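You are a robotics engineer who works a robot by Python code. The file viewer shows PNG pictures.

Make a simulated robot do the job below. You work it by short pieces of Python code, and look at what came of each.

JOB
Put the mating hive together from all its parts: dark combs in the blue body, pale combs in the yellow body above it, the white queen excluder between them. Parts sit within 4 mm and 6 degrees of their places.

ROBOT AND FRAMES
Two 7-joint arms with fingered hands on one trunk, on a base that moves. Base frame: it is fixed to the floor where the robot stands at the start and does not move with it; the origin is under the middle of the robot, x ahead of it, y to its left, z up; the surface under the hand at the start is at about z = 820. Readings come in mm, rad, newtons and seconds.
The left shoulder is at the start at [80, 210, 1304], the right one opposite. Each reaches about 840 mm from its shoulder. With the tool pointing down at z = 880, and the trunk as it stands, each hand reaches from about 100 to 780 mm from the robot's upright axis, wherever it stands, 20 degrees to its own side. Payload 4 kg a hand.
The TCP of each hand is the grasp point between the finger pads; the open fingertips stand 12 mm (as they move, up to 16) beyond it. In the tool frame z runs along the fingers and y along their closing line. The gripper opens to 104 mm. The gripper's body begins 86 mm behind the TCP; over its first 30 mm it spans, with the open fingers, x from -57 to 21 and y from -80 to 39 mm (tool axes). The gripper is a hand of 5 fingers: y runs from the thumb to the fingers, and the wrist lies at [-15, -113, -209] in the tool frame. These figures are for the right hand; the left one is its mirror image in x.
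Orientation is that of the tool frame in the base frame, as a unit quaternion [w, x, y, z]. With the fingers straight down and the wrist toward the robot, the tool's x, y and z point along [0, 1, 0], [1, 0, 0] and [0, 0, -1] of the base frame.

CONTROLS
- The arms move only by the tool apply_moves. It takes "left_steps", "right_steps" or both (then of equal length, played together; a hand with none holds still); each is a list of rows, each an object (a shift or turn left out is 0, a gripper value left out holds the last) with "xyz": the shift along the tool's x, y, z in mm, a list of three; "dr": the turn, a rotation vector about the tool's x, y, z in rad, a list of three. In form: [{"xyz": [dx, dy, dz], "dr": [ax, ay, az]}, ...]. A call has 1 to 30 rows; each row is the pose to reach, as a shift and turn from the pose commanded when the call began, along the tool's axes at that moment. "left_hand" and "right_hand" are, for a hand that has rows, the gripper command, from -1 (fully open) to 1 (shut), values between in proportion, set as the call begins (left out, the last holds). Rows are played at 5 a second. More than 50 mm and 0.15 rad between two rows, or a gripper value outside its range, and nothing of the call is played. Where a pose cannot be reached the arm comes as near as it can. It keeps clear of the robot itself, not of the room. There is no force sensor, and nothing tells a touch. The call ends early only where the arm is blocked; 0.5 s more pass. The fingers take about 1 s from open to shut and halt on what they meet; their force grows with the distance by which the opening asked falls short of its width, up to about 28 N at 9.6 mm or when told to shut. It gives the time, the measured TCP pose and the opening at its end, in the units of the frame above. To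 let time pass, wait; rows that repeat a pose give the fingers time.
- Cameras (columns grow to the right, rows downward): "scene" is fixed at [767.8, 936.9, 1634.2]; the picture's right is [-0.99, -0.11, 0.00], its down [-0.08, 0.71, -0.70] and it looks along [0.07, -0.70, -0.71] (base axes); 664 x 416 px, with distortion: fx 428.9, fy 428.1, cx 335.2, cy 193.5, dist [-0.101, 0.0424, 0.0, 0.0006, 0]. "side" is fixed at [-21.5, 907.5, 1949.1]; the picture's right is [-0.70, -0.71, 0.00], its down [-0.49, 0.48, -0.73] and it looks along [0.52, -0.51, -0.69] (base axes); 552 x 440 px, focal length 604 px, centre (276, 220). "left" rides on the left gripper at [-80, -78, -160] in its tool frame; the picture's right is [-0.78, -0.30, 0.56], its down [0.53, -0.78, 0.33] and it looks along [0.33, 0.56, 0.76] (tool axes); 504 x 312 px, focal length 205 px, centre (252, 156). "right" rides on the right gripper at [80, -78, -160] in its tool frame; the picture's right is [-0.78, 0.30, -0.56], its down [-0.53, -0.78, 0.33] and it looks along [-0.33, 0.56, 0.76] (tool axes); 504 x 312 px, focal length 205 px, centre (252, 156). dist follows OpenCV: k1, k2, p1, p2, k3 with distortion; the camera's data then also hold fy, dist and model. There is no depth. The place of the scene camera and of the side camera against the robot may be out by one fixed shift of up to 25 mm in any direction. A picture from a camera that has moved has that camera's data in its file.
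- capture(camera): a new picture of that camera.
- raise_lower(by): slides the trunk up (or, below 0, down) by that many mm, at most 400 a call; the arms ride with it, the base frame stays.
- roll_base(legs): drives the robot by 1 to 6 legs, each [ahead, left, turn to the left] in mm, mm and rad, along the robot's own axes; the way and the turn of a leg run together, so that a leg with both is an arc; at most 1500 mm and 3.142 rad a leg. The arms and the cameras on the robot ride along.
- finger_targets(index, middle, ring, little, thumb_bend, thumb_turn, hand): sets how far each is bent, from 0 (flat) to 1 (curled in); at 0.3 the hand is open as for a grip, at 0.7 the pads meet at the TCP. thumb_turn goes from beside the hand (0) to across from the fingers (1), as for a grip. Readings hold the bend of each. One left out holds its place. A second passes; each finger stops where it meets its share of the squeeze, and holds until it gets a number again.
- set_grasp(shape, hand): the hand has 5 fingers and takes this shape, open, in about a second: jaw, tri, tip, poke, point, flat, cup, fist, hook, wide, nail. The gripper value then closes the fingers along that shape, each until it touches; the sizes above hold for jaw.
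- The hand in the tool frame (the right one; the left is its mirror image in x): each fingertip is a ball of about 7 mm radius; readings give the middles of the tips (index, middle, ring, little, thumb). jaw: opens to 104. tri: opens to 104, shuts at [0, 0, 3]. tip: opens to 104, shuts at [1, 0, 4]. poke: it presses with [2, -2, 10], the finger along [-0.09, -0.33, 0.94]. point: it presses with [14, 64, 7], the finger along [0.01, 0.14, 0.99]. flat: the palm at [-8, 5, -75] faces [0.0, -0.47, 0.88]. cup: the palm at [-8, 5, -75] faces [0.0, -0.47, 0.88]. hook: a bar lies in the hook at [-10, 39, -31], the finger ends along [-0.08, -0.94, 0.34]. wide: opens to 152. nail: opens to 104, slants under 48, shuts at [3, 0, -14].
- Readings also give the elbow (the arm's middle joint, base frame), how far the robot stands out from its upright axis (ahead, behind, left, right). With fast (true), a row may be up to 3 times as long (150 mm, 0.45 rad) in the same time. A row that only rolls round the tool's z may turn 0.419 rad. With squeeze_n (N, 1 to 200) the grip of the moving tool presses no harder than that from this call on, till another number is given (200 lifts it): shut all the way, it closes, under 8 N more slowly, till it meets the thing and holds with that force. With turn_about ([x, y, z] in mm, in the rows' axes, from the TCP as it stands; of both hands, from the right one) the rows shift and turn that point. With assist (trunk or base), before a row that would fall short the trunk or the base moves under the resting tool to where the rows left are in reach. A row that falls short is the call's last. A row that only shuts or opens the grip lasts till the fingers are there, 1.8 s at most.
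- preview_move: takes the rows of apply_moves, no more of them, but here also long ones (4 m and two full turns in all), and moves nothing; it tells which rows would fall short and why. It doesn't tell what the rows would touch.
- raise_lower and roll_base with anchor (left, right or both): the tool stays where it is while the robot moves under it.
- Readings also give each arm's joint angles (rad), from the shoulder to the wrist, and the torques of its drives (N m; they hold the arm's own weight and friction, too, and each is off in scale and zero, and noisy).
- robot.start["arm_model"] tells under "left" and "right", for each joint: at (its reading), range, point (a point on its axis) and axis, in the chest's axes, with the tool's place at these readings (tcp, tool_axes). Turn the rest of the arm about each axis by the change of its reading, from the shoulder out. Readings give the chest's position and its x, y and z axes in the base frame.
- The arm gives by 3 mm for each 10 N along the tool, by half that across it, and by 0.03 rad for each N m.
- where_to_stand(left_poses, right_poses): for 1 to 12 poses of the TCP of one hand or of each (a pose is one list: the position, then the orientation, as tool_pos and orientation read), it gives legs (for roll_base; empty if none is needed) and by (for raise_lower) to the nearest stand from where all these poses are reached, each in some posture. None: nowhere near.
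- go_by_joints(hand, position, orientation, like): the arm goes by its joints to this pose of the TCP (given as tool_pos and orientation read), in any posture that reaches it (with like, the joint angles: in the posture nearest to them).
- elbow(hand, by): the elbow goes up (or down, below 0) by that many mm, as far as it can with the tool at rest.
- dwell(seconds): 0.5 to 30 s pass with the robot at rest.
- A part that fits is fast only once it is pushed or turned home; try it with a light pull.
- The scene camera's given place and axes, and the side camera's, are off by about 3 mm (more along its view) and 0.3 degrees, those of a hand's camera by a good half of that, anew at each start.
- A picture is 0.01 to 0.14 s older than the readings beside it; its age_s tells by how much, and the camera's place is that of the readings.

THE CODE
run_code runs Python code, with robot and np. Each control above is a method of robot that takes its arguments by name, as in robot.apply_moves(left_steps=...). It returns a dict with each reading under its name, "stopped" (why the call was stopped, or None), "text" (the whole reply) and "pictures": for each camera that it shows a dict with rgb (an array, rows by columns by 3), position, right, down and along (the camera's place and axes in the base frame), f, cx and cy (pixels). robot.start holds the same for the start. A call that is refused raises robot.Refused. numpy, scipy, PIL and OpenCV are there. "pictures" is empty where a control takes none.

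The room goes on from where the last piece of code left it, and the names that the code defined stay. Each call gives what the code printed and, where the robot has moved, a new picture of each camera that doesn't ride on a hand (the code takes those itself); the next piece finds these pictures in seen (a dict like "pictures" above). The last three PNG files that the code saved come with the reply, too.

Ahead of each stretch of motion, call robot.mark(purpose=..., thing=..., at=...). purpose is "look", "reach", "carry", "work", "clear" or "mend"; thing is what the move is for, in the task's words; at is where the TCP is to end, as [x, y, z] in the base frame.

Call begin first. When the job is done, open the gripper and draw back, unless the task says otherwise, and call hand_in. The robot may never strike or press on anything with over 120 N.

Request:
begin()

```text
The code runs in /workdir/runs/start0.
time_s: 0.0
left_tool_pos: [374.7, 296.1, 1076.5]
left_orientation: [0.0, 0.708, 0.707, -0.001]
left_width: 103.6
left_shape: jaw
left_bend: [0.3, 0.3, 0.3, 0.3, 0.3, 0.97]
left_fingertips: [[-5.9, 57.0, 3.2], [10.3, 58.6, 3.6], [27.8, 59.8, 0.2], [42.5, 57.1, -19.3], [0.1, -59.2, 1.7]]
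left_joint angles: [0.724, 0.339, -0.23, 2.311, 0.4, -2.011, -0.195]
left_joint torques: [-0.12, 6.0, 0.66, 3.98, 0.11, 0.88, 0.02]
left_elbow: [136.8, 267.4, 1014.8]
right_tool_pos: [489.0, -62.9, 1100.8]
right_orientation: [-0.001, 0.707, 0.707, -0.002]
right_width: 103.8
right_shape: jaw
right_bend: [0.3, 0.3, 0.3, 0.3, 0.3, 0.97]
right_fingertips: [[5.3, 57.6, 3.3], [-11.7, 58.9, 3.6], [-29.0, 58.7, -0.5], [-43.5, 56.9, -19.6], [-0.4, -58.7, 2.1]]
right_joint angles: [-0.353, 0.651, -0.084, 1.881, -0.22, -1.927, 0.291]
right_joint torques: [0.06, 8.75, -0.04, 4.46, -0.32, 0.82, 0.0]
right_elbow: [236.7, -155.7, 1054.3]
trunk travel left (down, up): [-679.0, 161.0]
robot x, y, heading: [0.2, -1.9, 0.002]
stands out: [565.0, 270.0, 359.0, 292.0]
chest position: [3.1, 0.6, 1303.8]
chest axes: [[1.0, 0.0, -0.0021], [0.0, 1.0, -0.0007], [0.0021, 0.0007, 1.0]]
at 0 s; pictures: scene, side
```

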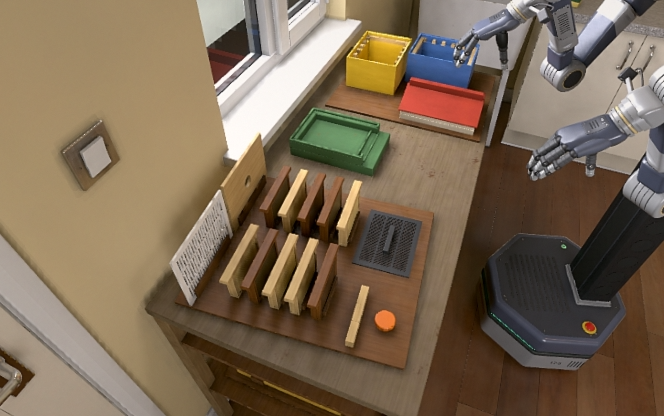

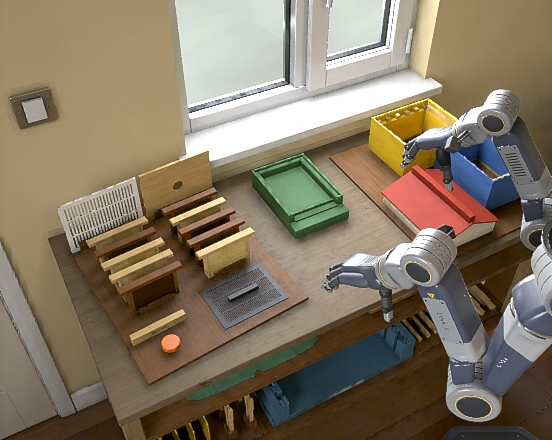

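```python
import cv2, os, json
from PIL import Image
print(robot.start.keys())
P0=robot.start['pictures']
for k,v in P0.items():
    print(k,{a:(b if a!='rgb' else b.shape) for a,b in v.items()})
def save(img,name,scale=1,box=None):
    im=Image.fromarray(np.asarray(img).astype(np.uint8))
    if box: im=im.crop(box)
    im=im.resize((int(im.width*scale),int(im.height*scale)),Image.BICUBIC)
    im.save(name); return name
save(P0['scene']['rgb'],'a.png',4,(150,110,460,390))
save(P0['scene']['rgb'],'b.png',5,(270,10,520,190))
save(P0['side']['rgb'],'c.png',4,(40,130,330,400))
print(os.getcwd())
print(robot.start['arm_model'])
```

```text
dict_keys(['stopped', 'text', 'time_s', 'left_tool_pos', 'left_orientation', 'left_width', 'left_shape', 'left_bend', 'left_fingertips', 'left_joint angles', 'left_joint torques', 'left_elbow', 'right_tool_pos', 'right_orientation', 'right_width', 'right_shape', 'right_bend', 'right_fingertips', 'right_joint angles', 'right_joint torques', 'right_elbow', 'trunk travel left (down, up)', 'robot x, y, heading', 'stands out', 'chest position', 'chest axes', 'pictures', 'arm_model'])
scene {'position': array([ 767.8,  936.9, 1634.2]), 'right': array([-0.9944, -0.1057,  0.    ]), 'down': array([-0.0752,  0.7076, -0.7026]), 'along': array([ 0.0743, -0.6987, -0.7116]), 'f': 428.9, 'cx': 335.2, 'cy': 193.5, 'fy': 428.1, 'dist': array([-0.101 ,  0.0424,  0.    ,  0.0006,  0.    ]), 'model': 'radial', 'age_s': 0.046, 'rgb': (416, 664, 3)}
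right {'position': array([ 412.5,   16.9, 1261.1]), 'right': array([ 0.2972, -0.7751,  0.5575]), 'down': array([-0.7762, -0.5362, -0.3317]), 'along': array([ 0.556 , -0.3342, -0.761 ]), 'f': 205.2, 'cx': 252.0, 'cy': 156.0, 'age_s': 0.041, 'rgb': (312, 504, 3)}
left {'position': array([ 298.8,  216.6, 1235.7]), 'right': array([-0.2976, -0.7761, -0.5559]), 'down': array([-0.7776,  0.5349, -0.3306]), 'along': array([ 0.554 ,  0.3339, -0.7627]), 'f': 205.2, 'cx': 252.0, 'cy': 156.0, 'age_s': 0.03, 'rgb': (312, 504, 3)}
side {'position': array([ -21.5,  907.5, 1949.1]), 'right': array([-0.7034, -0.7108,  0.    ]), 'down': array([-0.4884,  0.4834, -0.7265]), 'along': array([ 0.5163, -0.511 , -0.6872]), 'f': 604.4, 'cx': 276.0, 'cy': 220.0, 'age_s': 0.046, 'rgb': (440, 552, 3)}
/workdir/runs/start0
{'left': {'at': [0.72466, 0.33842, -0.23003, 2.31012, 0.40003, -2.00992, -0.19513], 'range': [[-1.8675, 1.8675], [-1.15192, 2.16421], [-2.56563, 2.56563], [0.03491, 2.56563], [-2.86234, 2.86234], [-2.00713, 2.00713], [-3.00197, 3.00197]], 'point': [[77.1, 209.1, 70.4], [77.2, 209.1, 0.4], [99.8, 229.0, -84.4], [135.6, 266.6, -288.9], [163.9, 274.2, -195.3], [255.8, 309.9, -16.7], [298.1, 309.9, -72.5]], 'axis': [[-0.0021, -0.0007, 1.0], [0.6629, -0.7487, 0.0009], [-0.2505, -0.2207, 0.9426], [0.4846, -0.8715, -0.0753], [-0.4506, -0.1749, -0.8754], [0.1543, -0.9811, 0.1167], [-0.6043, -0.0003, 0.7967]], 'slides': [False, False, False, False, False, False, False], 'tcp': [369.9, 295.0, -225.6], 'tool_axes': [[0.0002, 1.0, 0.0005], [1.0, -0.0002, 0.0032], [0.0032, 0.0005, -1.0]]}, 'right': {'at': [-0.35186, 0.65171, -0.08308, 1.88216, -0.22009, -1.92649, 0.29164], 'range': [[-1.8675, 1.8675], [-1.15192, 2.16421], [-2.56563, 2.56563], [0.03491, 2.56563], [-2.86234, 2.86234], [-2.00713, 2.00713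], [-3.00197, 3.00197]], 'point': [[77.1, -210.9, 70.1], [77.3, -210.9, 0.1], [128.6, -192.0, -71.3], [234.3, -155.0, -250.1], [267.5, -135.3, -160.0], [370.4, -80.3, 7.3], [412.8, -80.3, -48.5]], 'axis': [[0.0021, 0.0007, -1.0], [0.3446, -0.9388, 0.0001], [0.571, 0.2095, -0.7938], [0.4053, -0.9128, 0.0506], [0.5047, 0.2696, 0.8201], [0.2291, -0.9578, 0.1738], [0.6044, 0.0001, -0.7966]], 'slides': [False, False, False, False, False, False, False], 'tcp': [484.6, -65.3, -201.5], 'tool_axes': [[-0.0001, 1.0, 0.0], [1.0, 0.0001, 0.0033], [0.0033, 0.0, -1.0]]}}
at 0 s; pictures: a.png, b.png, c.png
```

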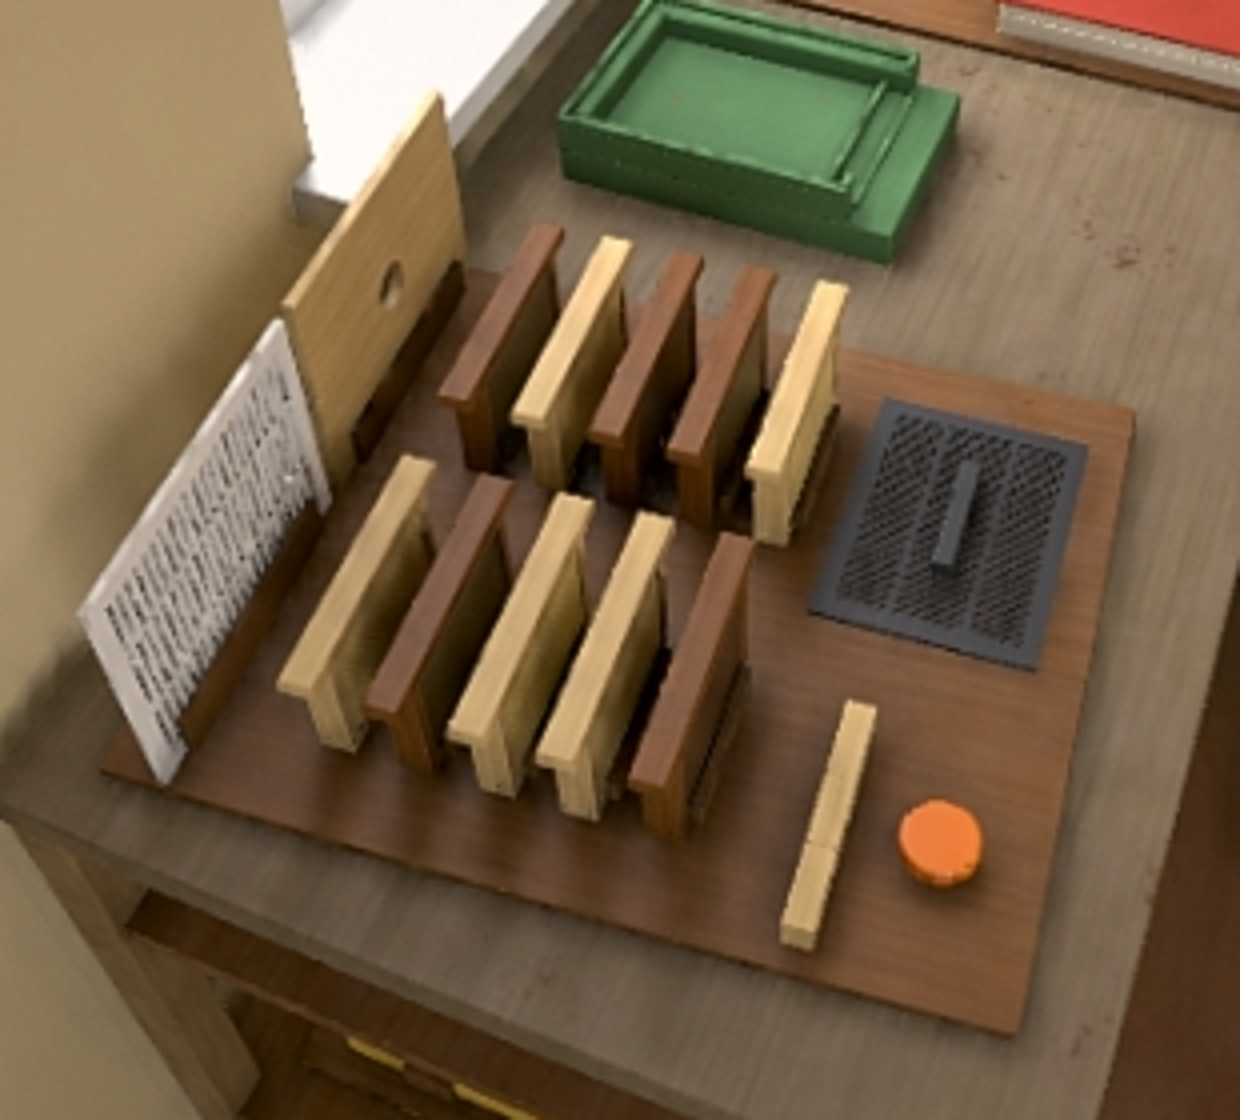

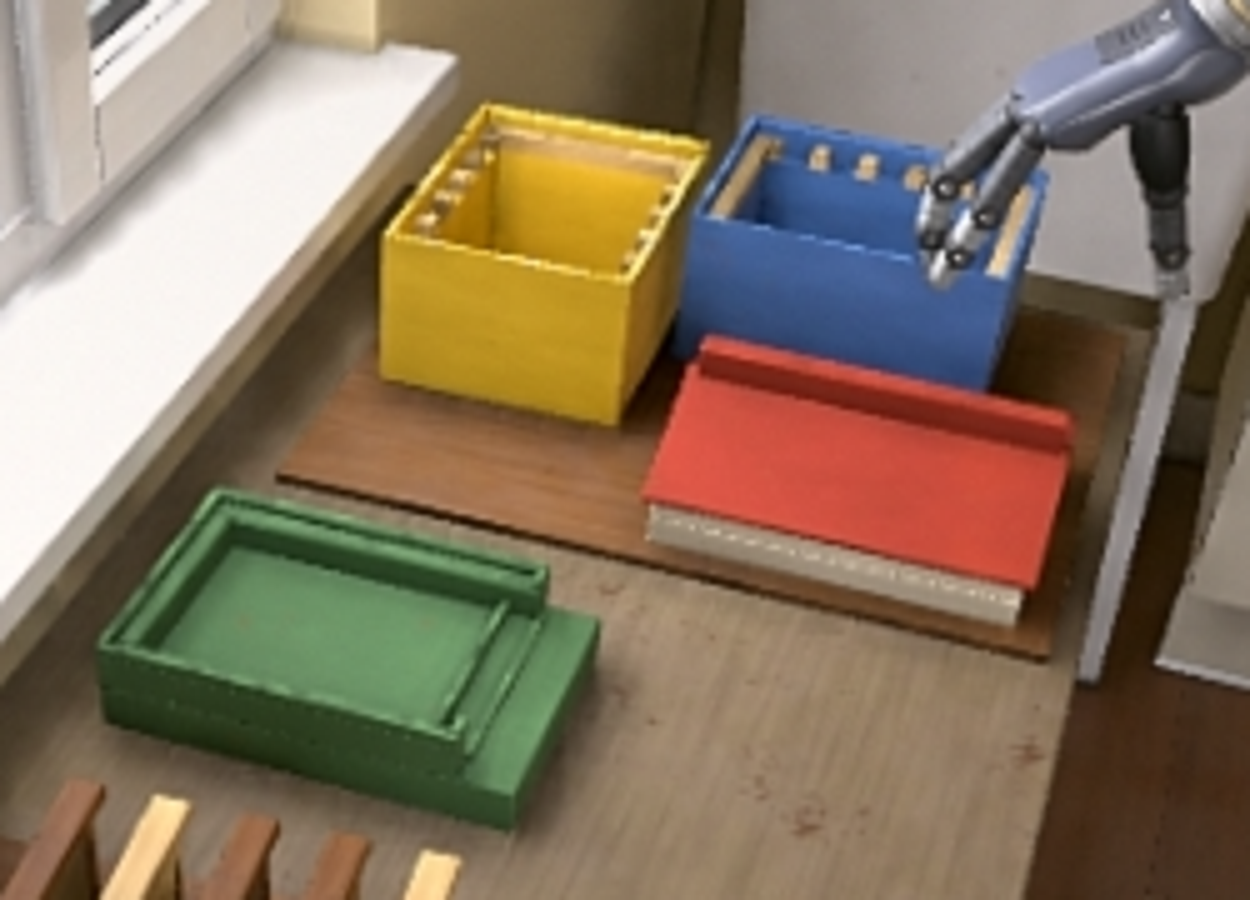

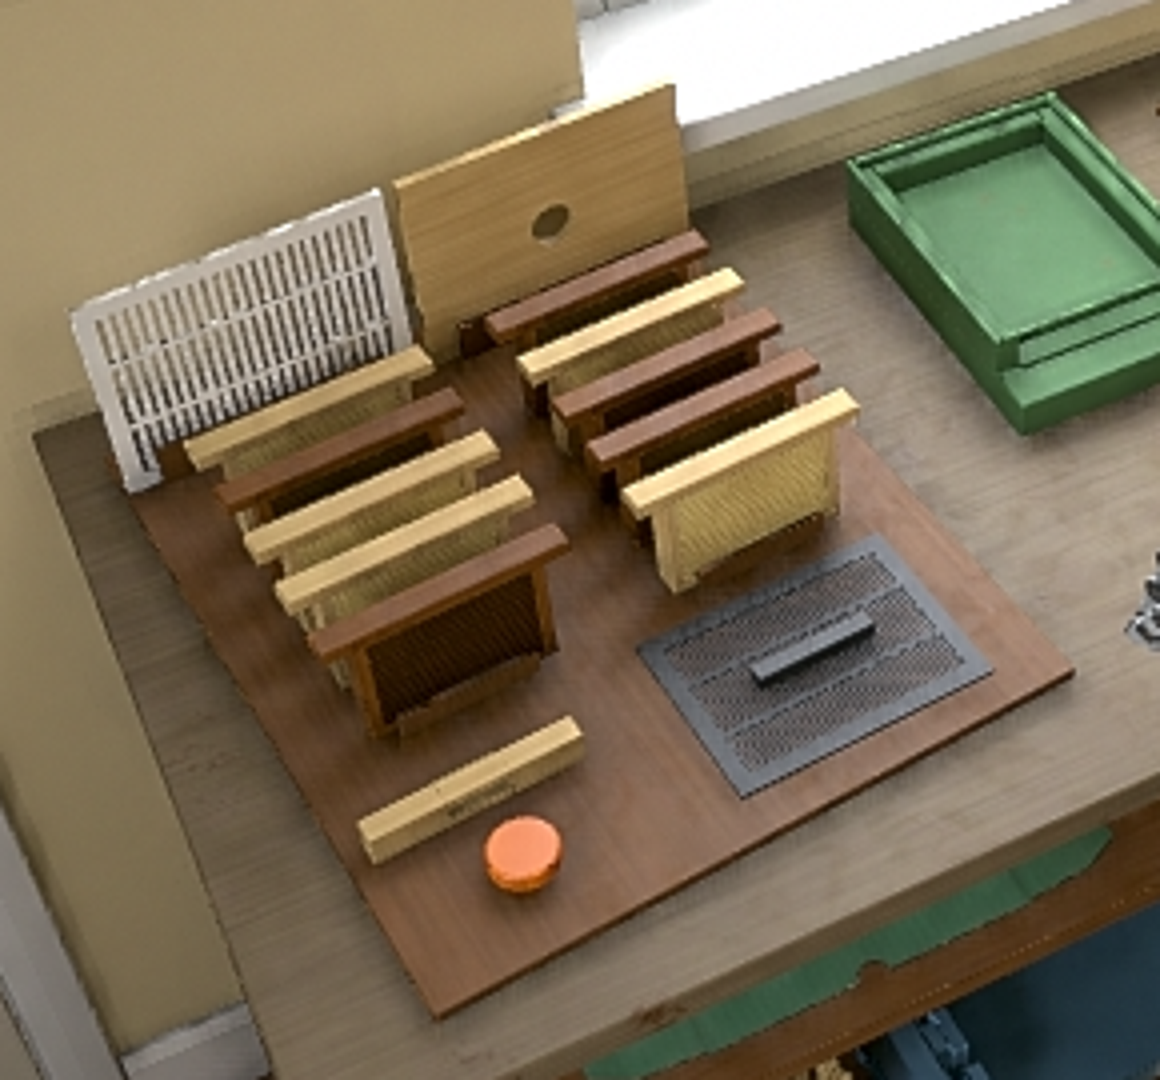

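```python
save(P0['left']['rgb'],'a.png',2.5)
save(P0['right']['rgb'],'b.png',2.5)
save(P0['side']['rgb'],'c.png',4.5,(240,80,552,270))
```

```text
at 0 s; pictures: a.png, b.png, c.png
```

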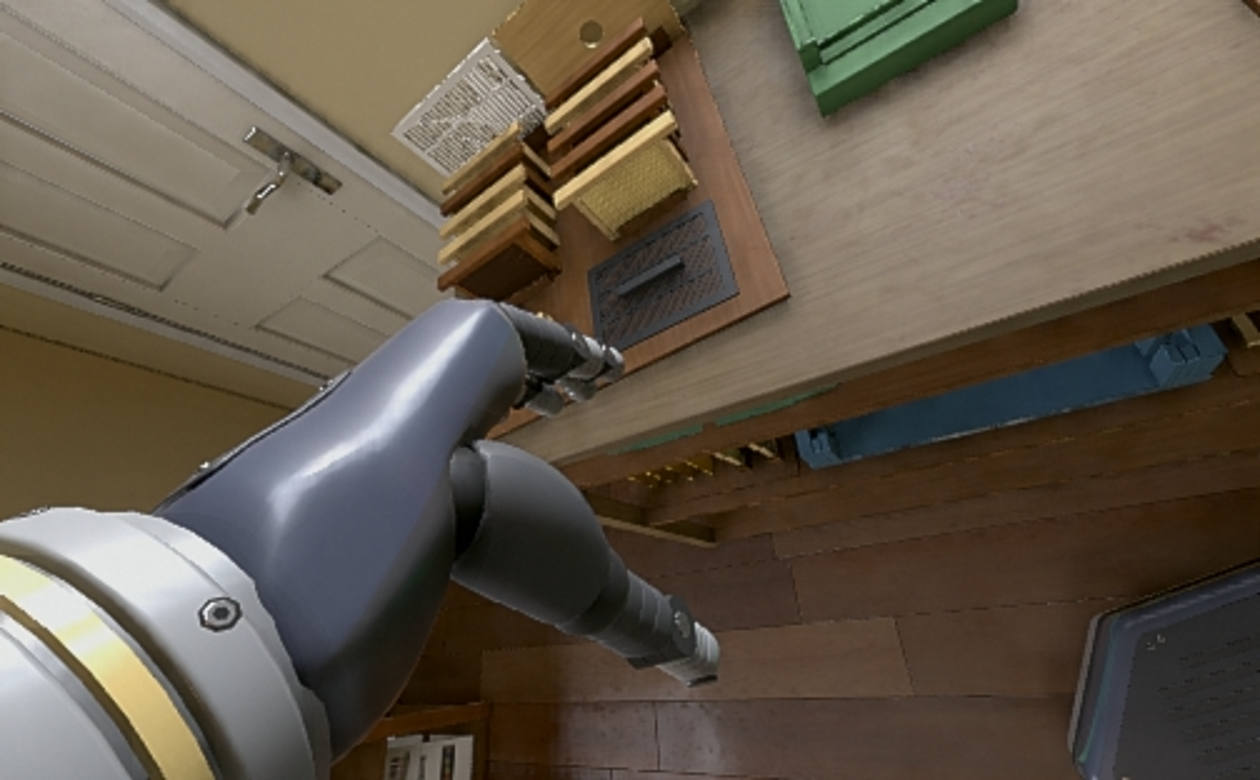

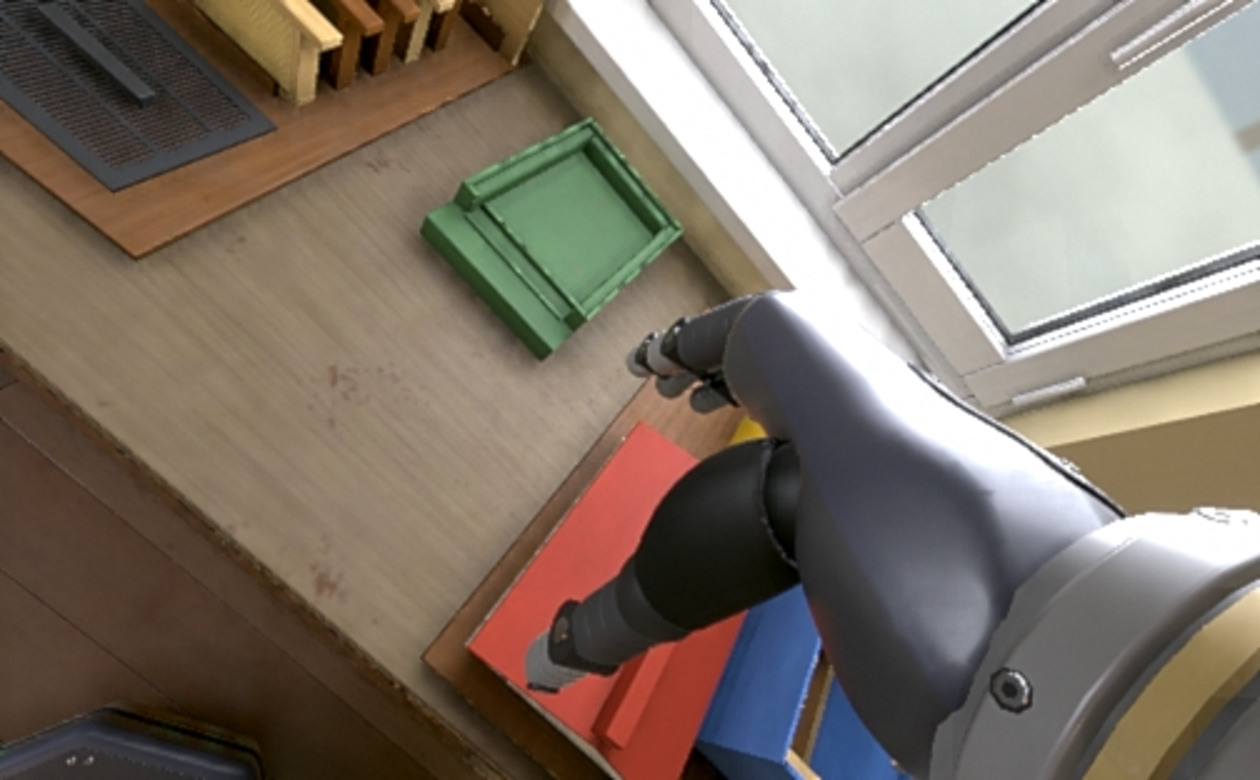

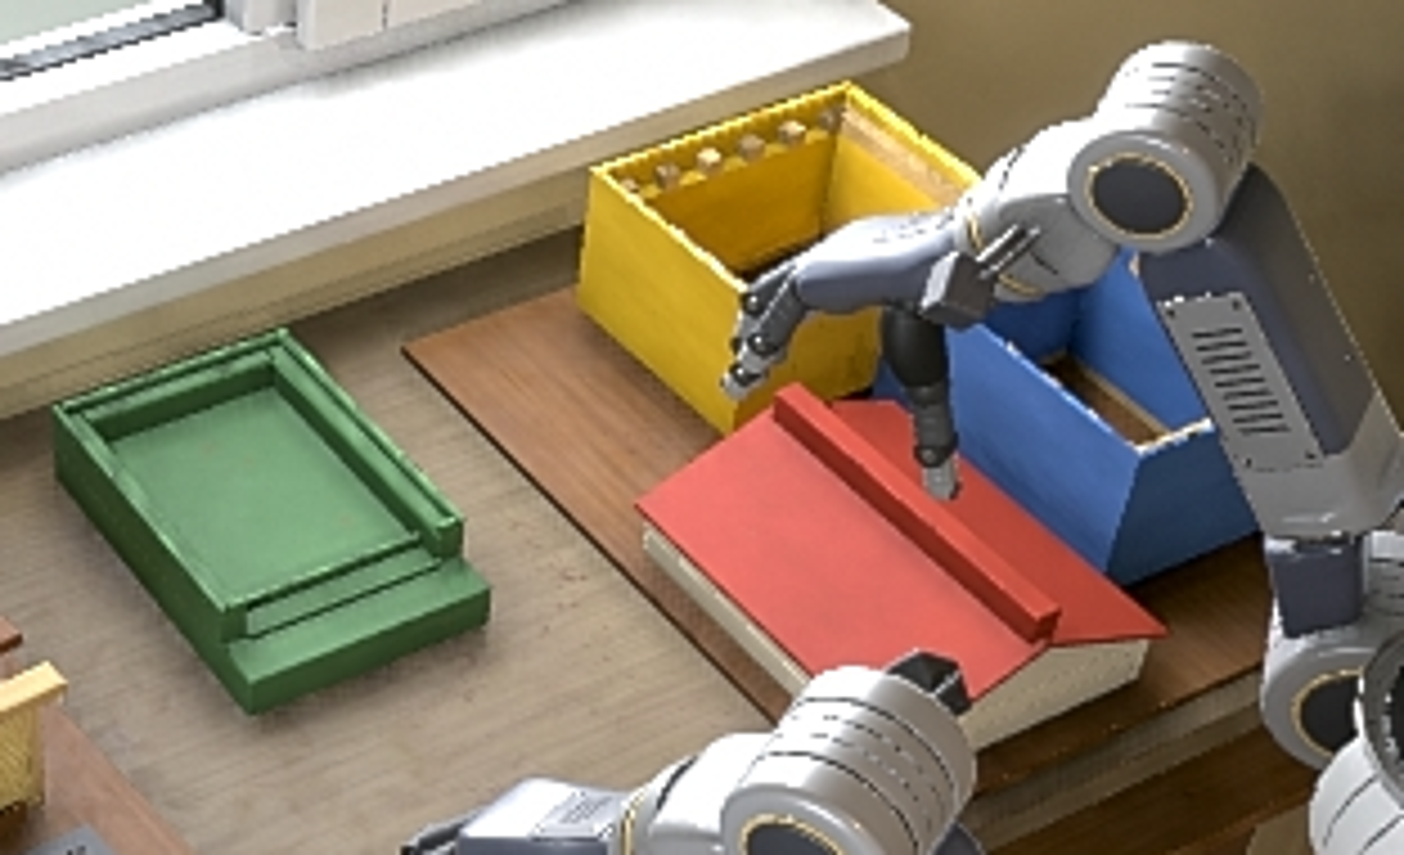

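```python
from scipy.spatial.transform import Rotation as Rot
from scipy.optimize import least_squares
from PIL import ImageDraw
import time
def cap(cam,n=1):
    ims=[];p=None
    for i in range(n):
        r=robot.capture(camera=cam)
        p=r['pictures'][cam]; ims.append(p['rgb'].astype(float))
    p=dict(p); p['rgb']=np.mean(ims,0); p['sd']=np.std(ims,0).mean()
    return p
t=time.time()
A={}
for c in ['scene','side','left','right']:
    A[c]=cap(c,4); print(c,A[c]['sd'],time.time()-t, A[c]['position'])
r=robot.capture(camera='scene'); print(r['text'])
def zoom(p,box,scale,name,pts=None,lines=None,grid=True,gamma=1.0):
    rgb=p['rgb'] if isinstance(p,dict) else p
    rgb=255*(np.clip(rgb,0,255)/255.)**gamma
    im=Image.fromarray(np.clip(rgb,0,255).astype(np.uint8)).crop(box)
    im=im.resize((int(im.width*scale),int(im.height*scale)),Image.LANCZOS)
    d=ImageDraw.Draw(im)
    T=lambda q:((q[0]-box[0])*scale,(q[1]-box[1])*scale)
    if grid:
        st=10 if scale>=5 else 20
        for x in range((box[0]//st+1)*st,box[2],st):
            d.line([T((x,box[1])),(T((x,0))[0],8)],fill=(255,255,0)); d.text((T((x,0))[0]+2,8),str(x),fill=(255,255,0))
        for y in range((box[1]//st+1)*st,box[3],st):
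            d.line([T((box[0],y)),(8,T((0,y))[1])],fill=(255,255,0)); d.text((10,T((0,y))[1]-5),str(y),fill=(255,255,0))
    if lines is not None:
        for l in lines:
            col=(255,0,255)
            if isinstance(l,tuple): l,col=l
            d.line([T(q) for q in l],fill=col,width=1)
    if pts is not None:
        for q in pts:
            x,y=T(q); d.line([(x-4,y),(x+4,y)],fill=(0,255,255)); d.line([(x,y-4),(x,y+4)],fill=(0,255,255))
    if name: im.save(name)
    return im
zoom(A['scene'],(280,100,400,185),10,'a.png')
zoom(A['side'],(240,145,360,245),10,'b.png')
zoom(A['right'],(160,40,280,150),10,'c.png')
```

```text
scene 0.6010252314681866 4.007829427719116 [ 767.8  936.9 1634.2]
side 0.595197012308006 6.345859050750732 [ -21.5  907.5 1949.1]
left 4.884527227957425 8.084862470626831 [ 298.8  216.6 1235.7]
right 1.3686288389428276 9.906333208084106 [ 412.5   16.9 1261.1]
taken
at 0 s; pictures: a.png, b.png, c.png
```

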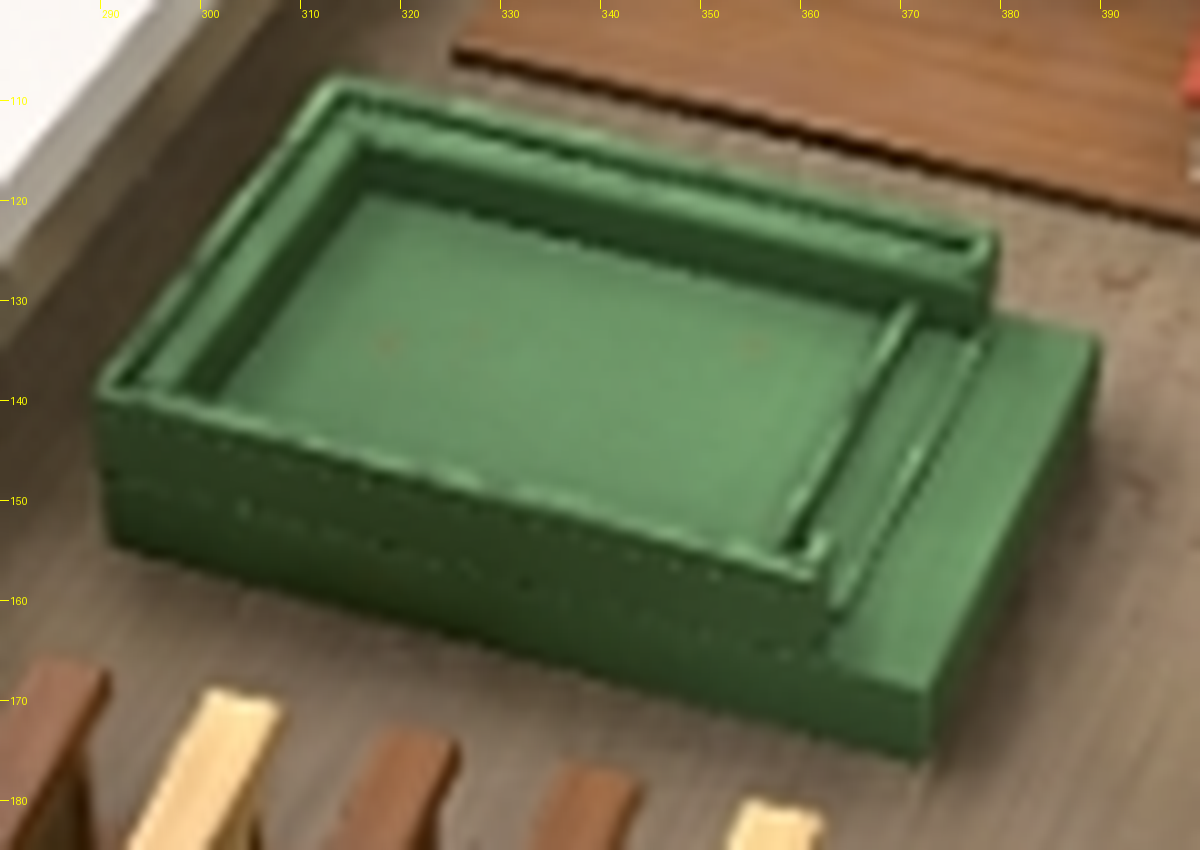

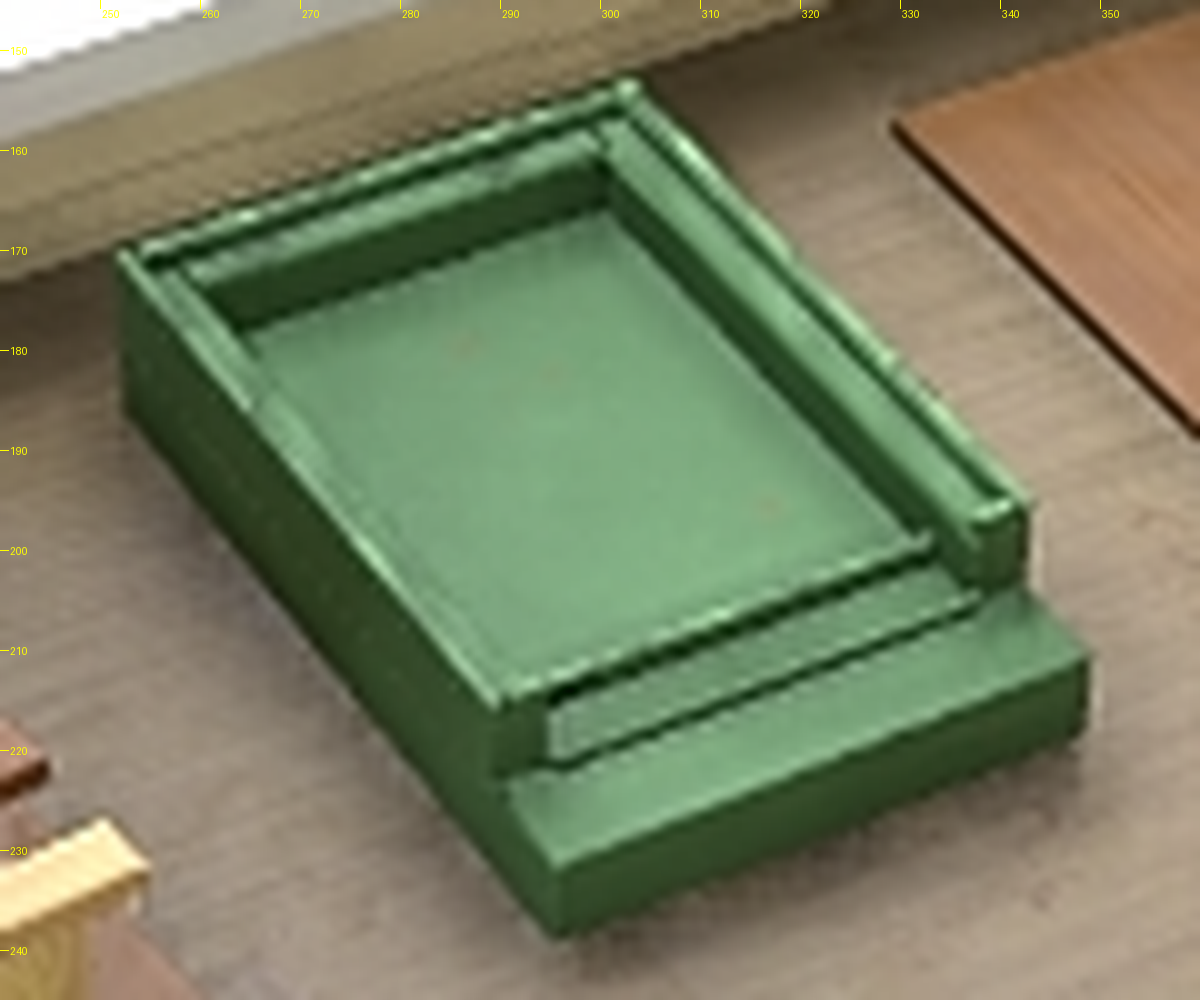

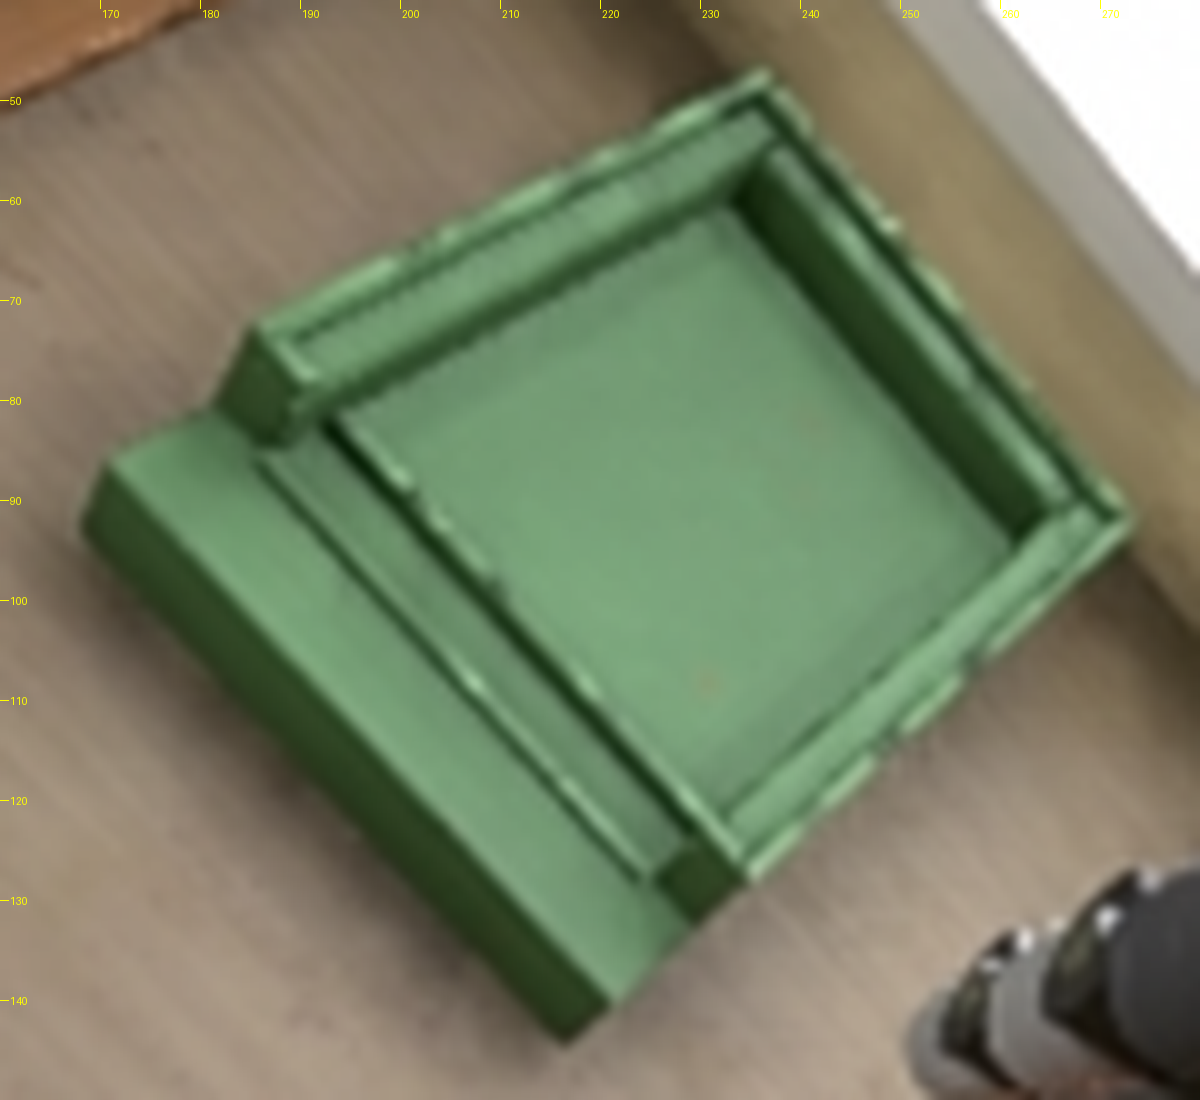

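```python
zoom(A['scene'],(335,195,445,375),6.5,'a.png')
zoom(A['side'],(120,255,315,390),7,'b.png')
zoom(A['right'],(0,0,220,110),6,'c.png')
```

```text
at 0 s; pictures: a.png, b.png, c.png
```

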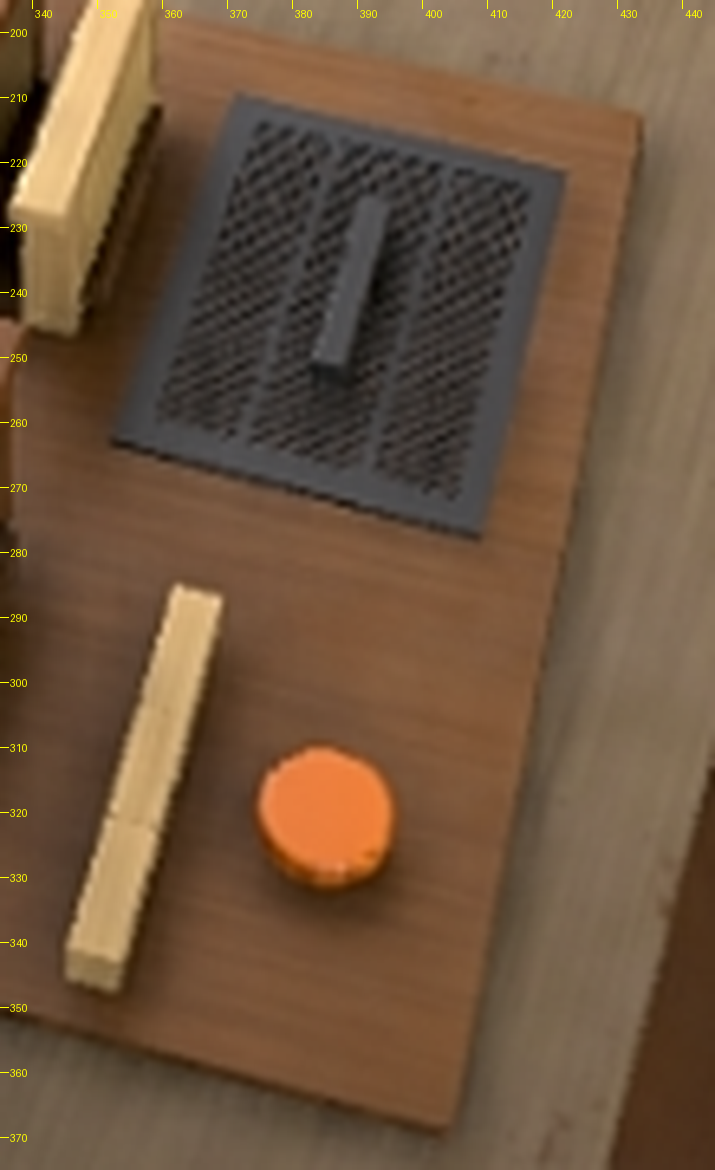

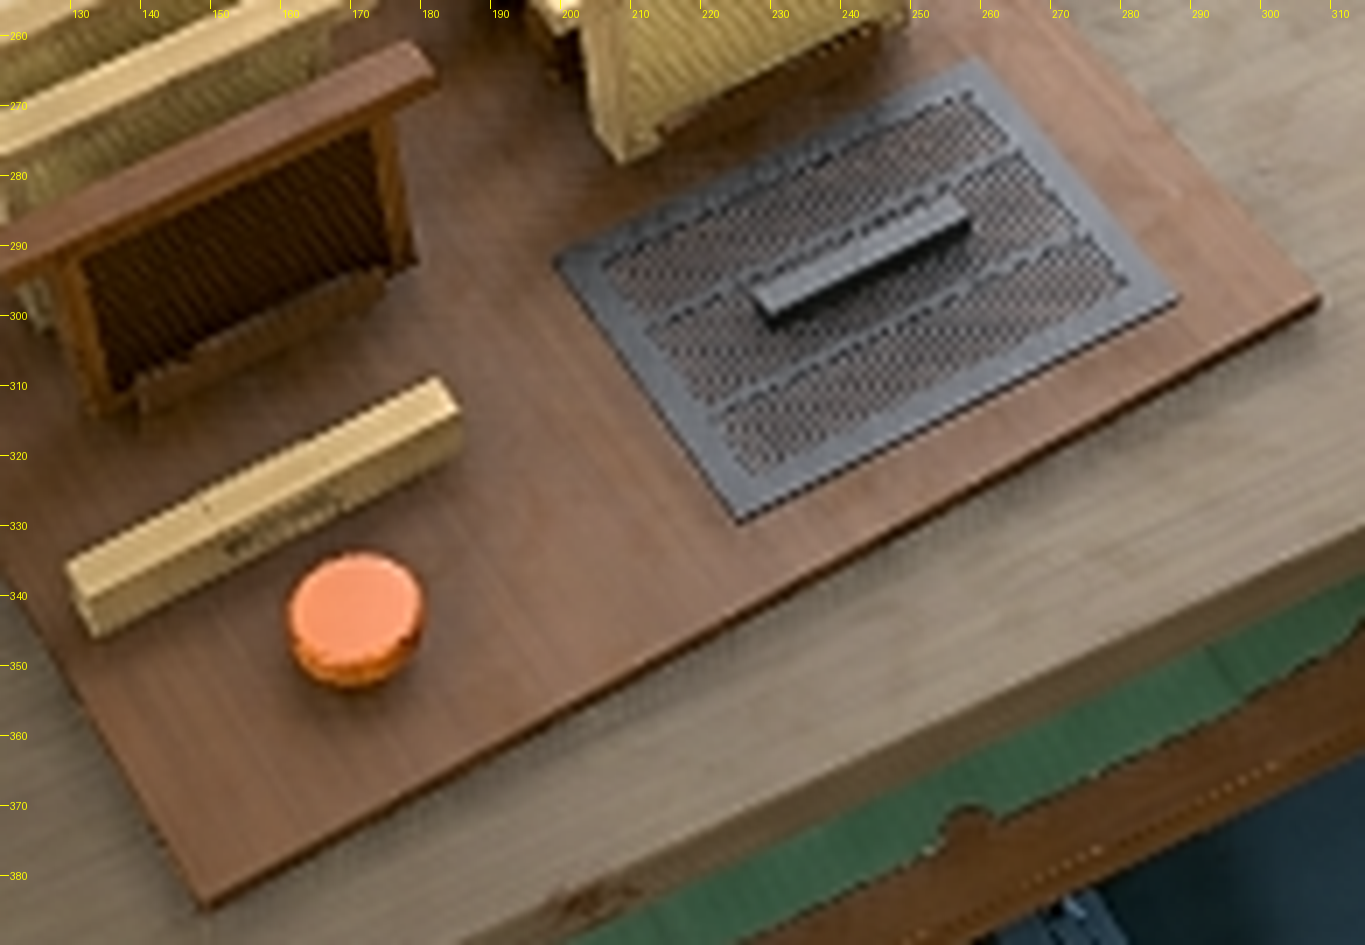

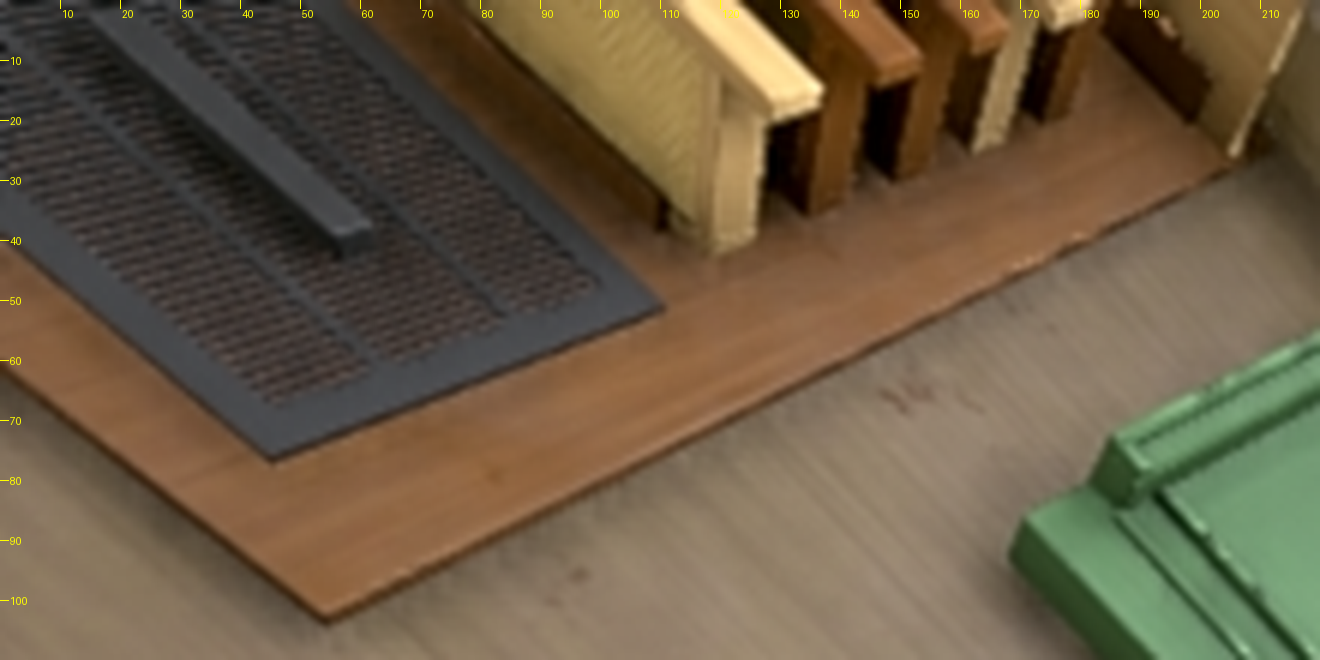

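```python
A['left']=cap('left',12)
zoom(A['left'],(150,0,420,160),5,'a.png')
zoom(A['scene'],(320,20,510,150),7,'b.png')
zoom(A['side'],(320,90,552,260),6,'c.png')
```

```text
at 0 s; pictures: a.png, b.png, c.png
```

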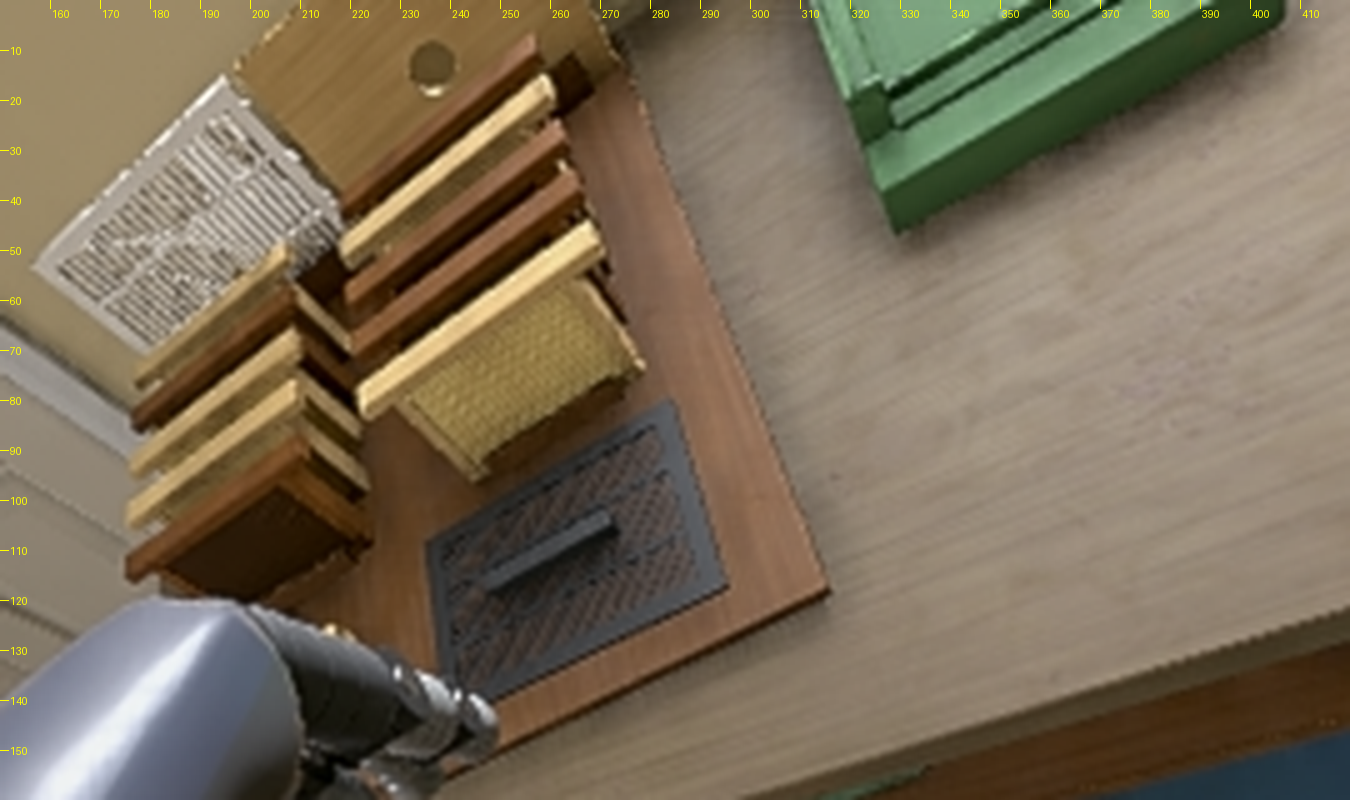

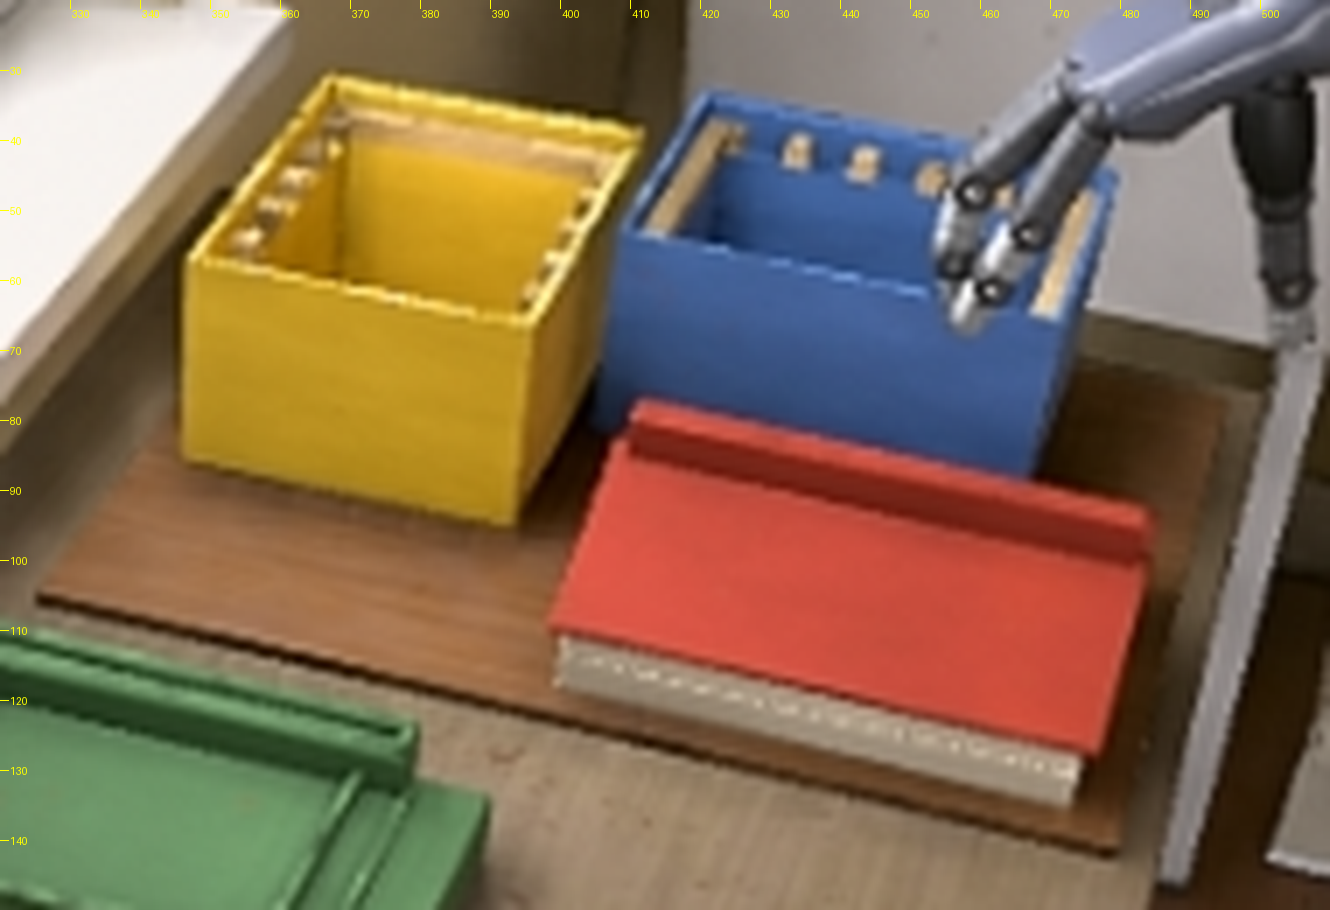

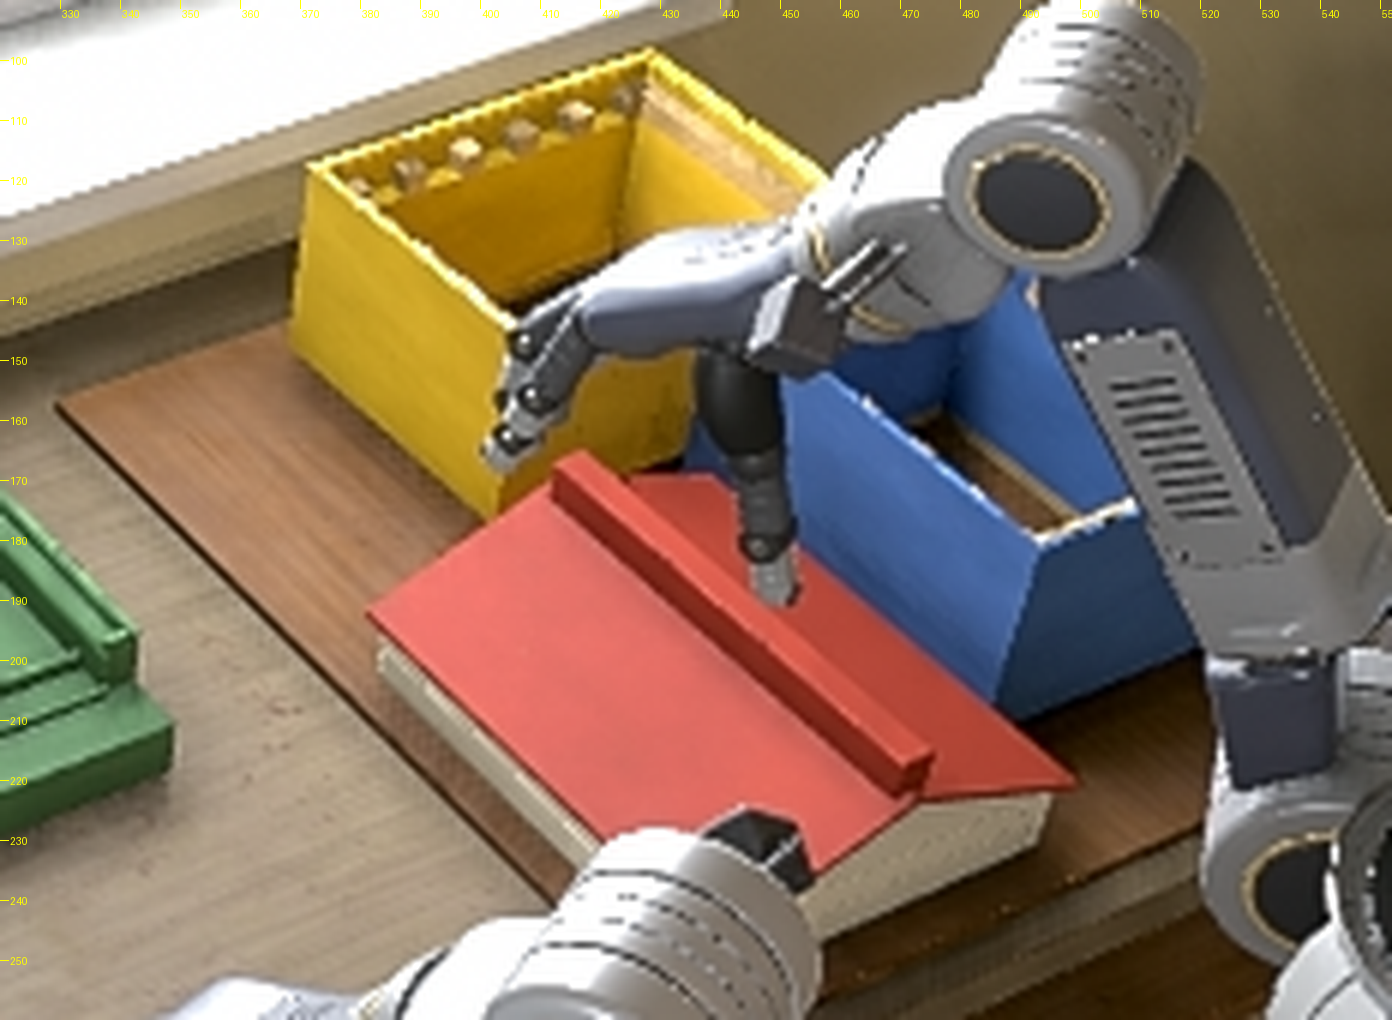

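```python
zoom(A['scene'],(160,125,370,330),6,'a.png')
zoom(A['side'],(50,145,265,325),6,'b.png')
zoom(A['right'],(160,150,380,312),6,'c.png')
```

```text
at 0 s; pictures: a.png, b.png, c.png
```

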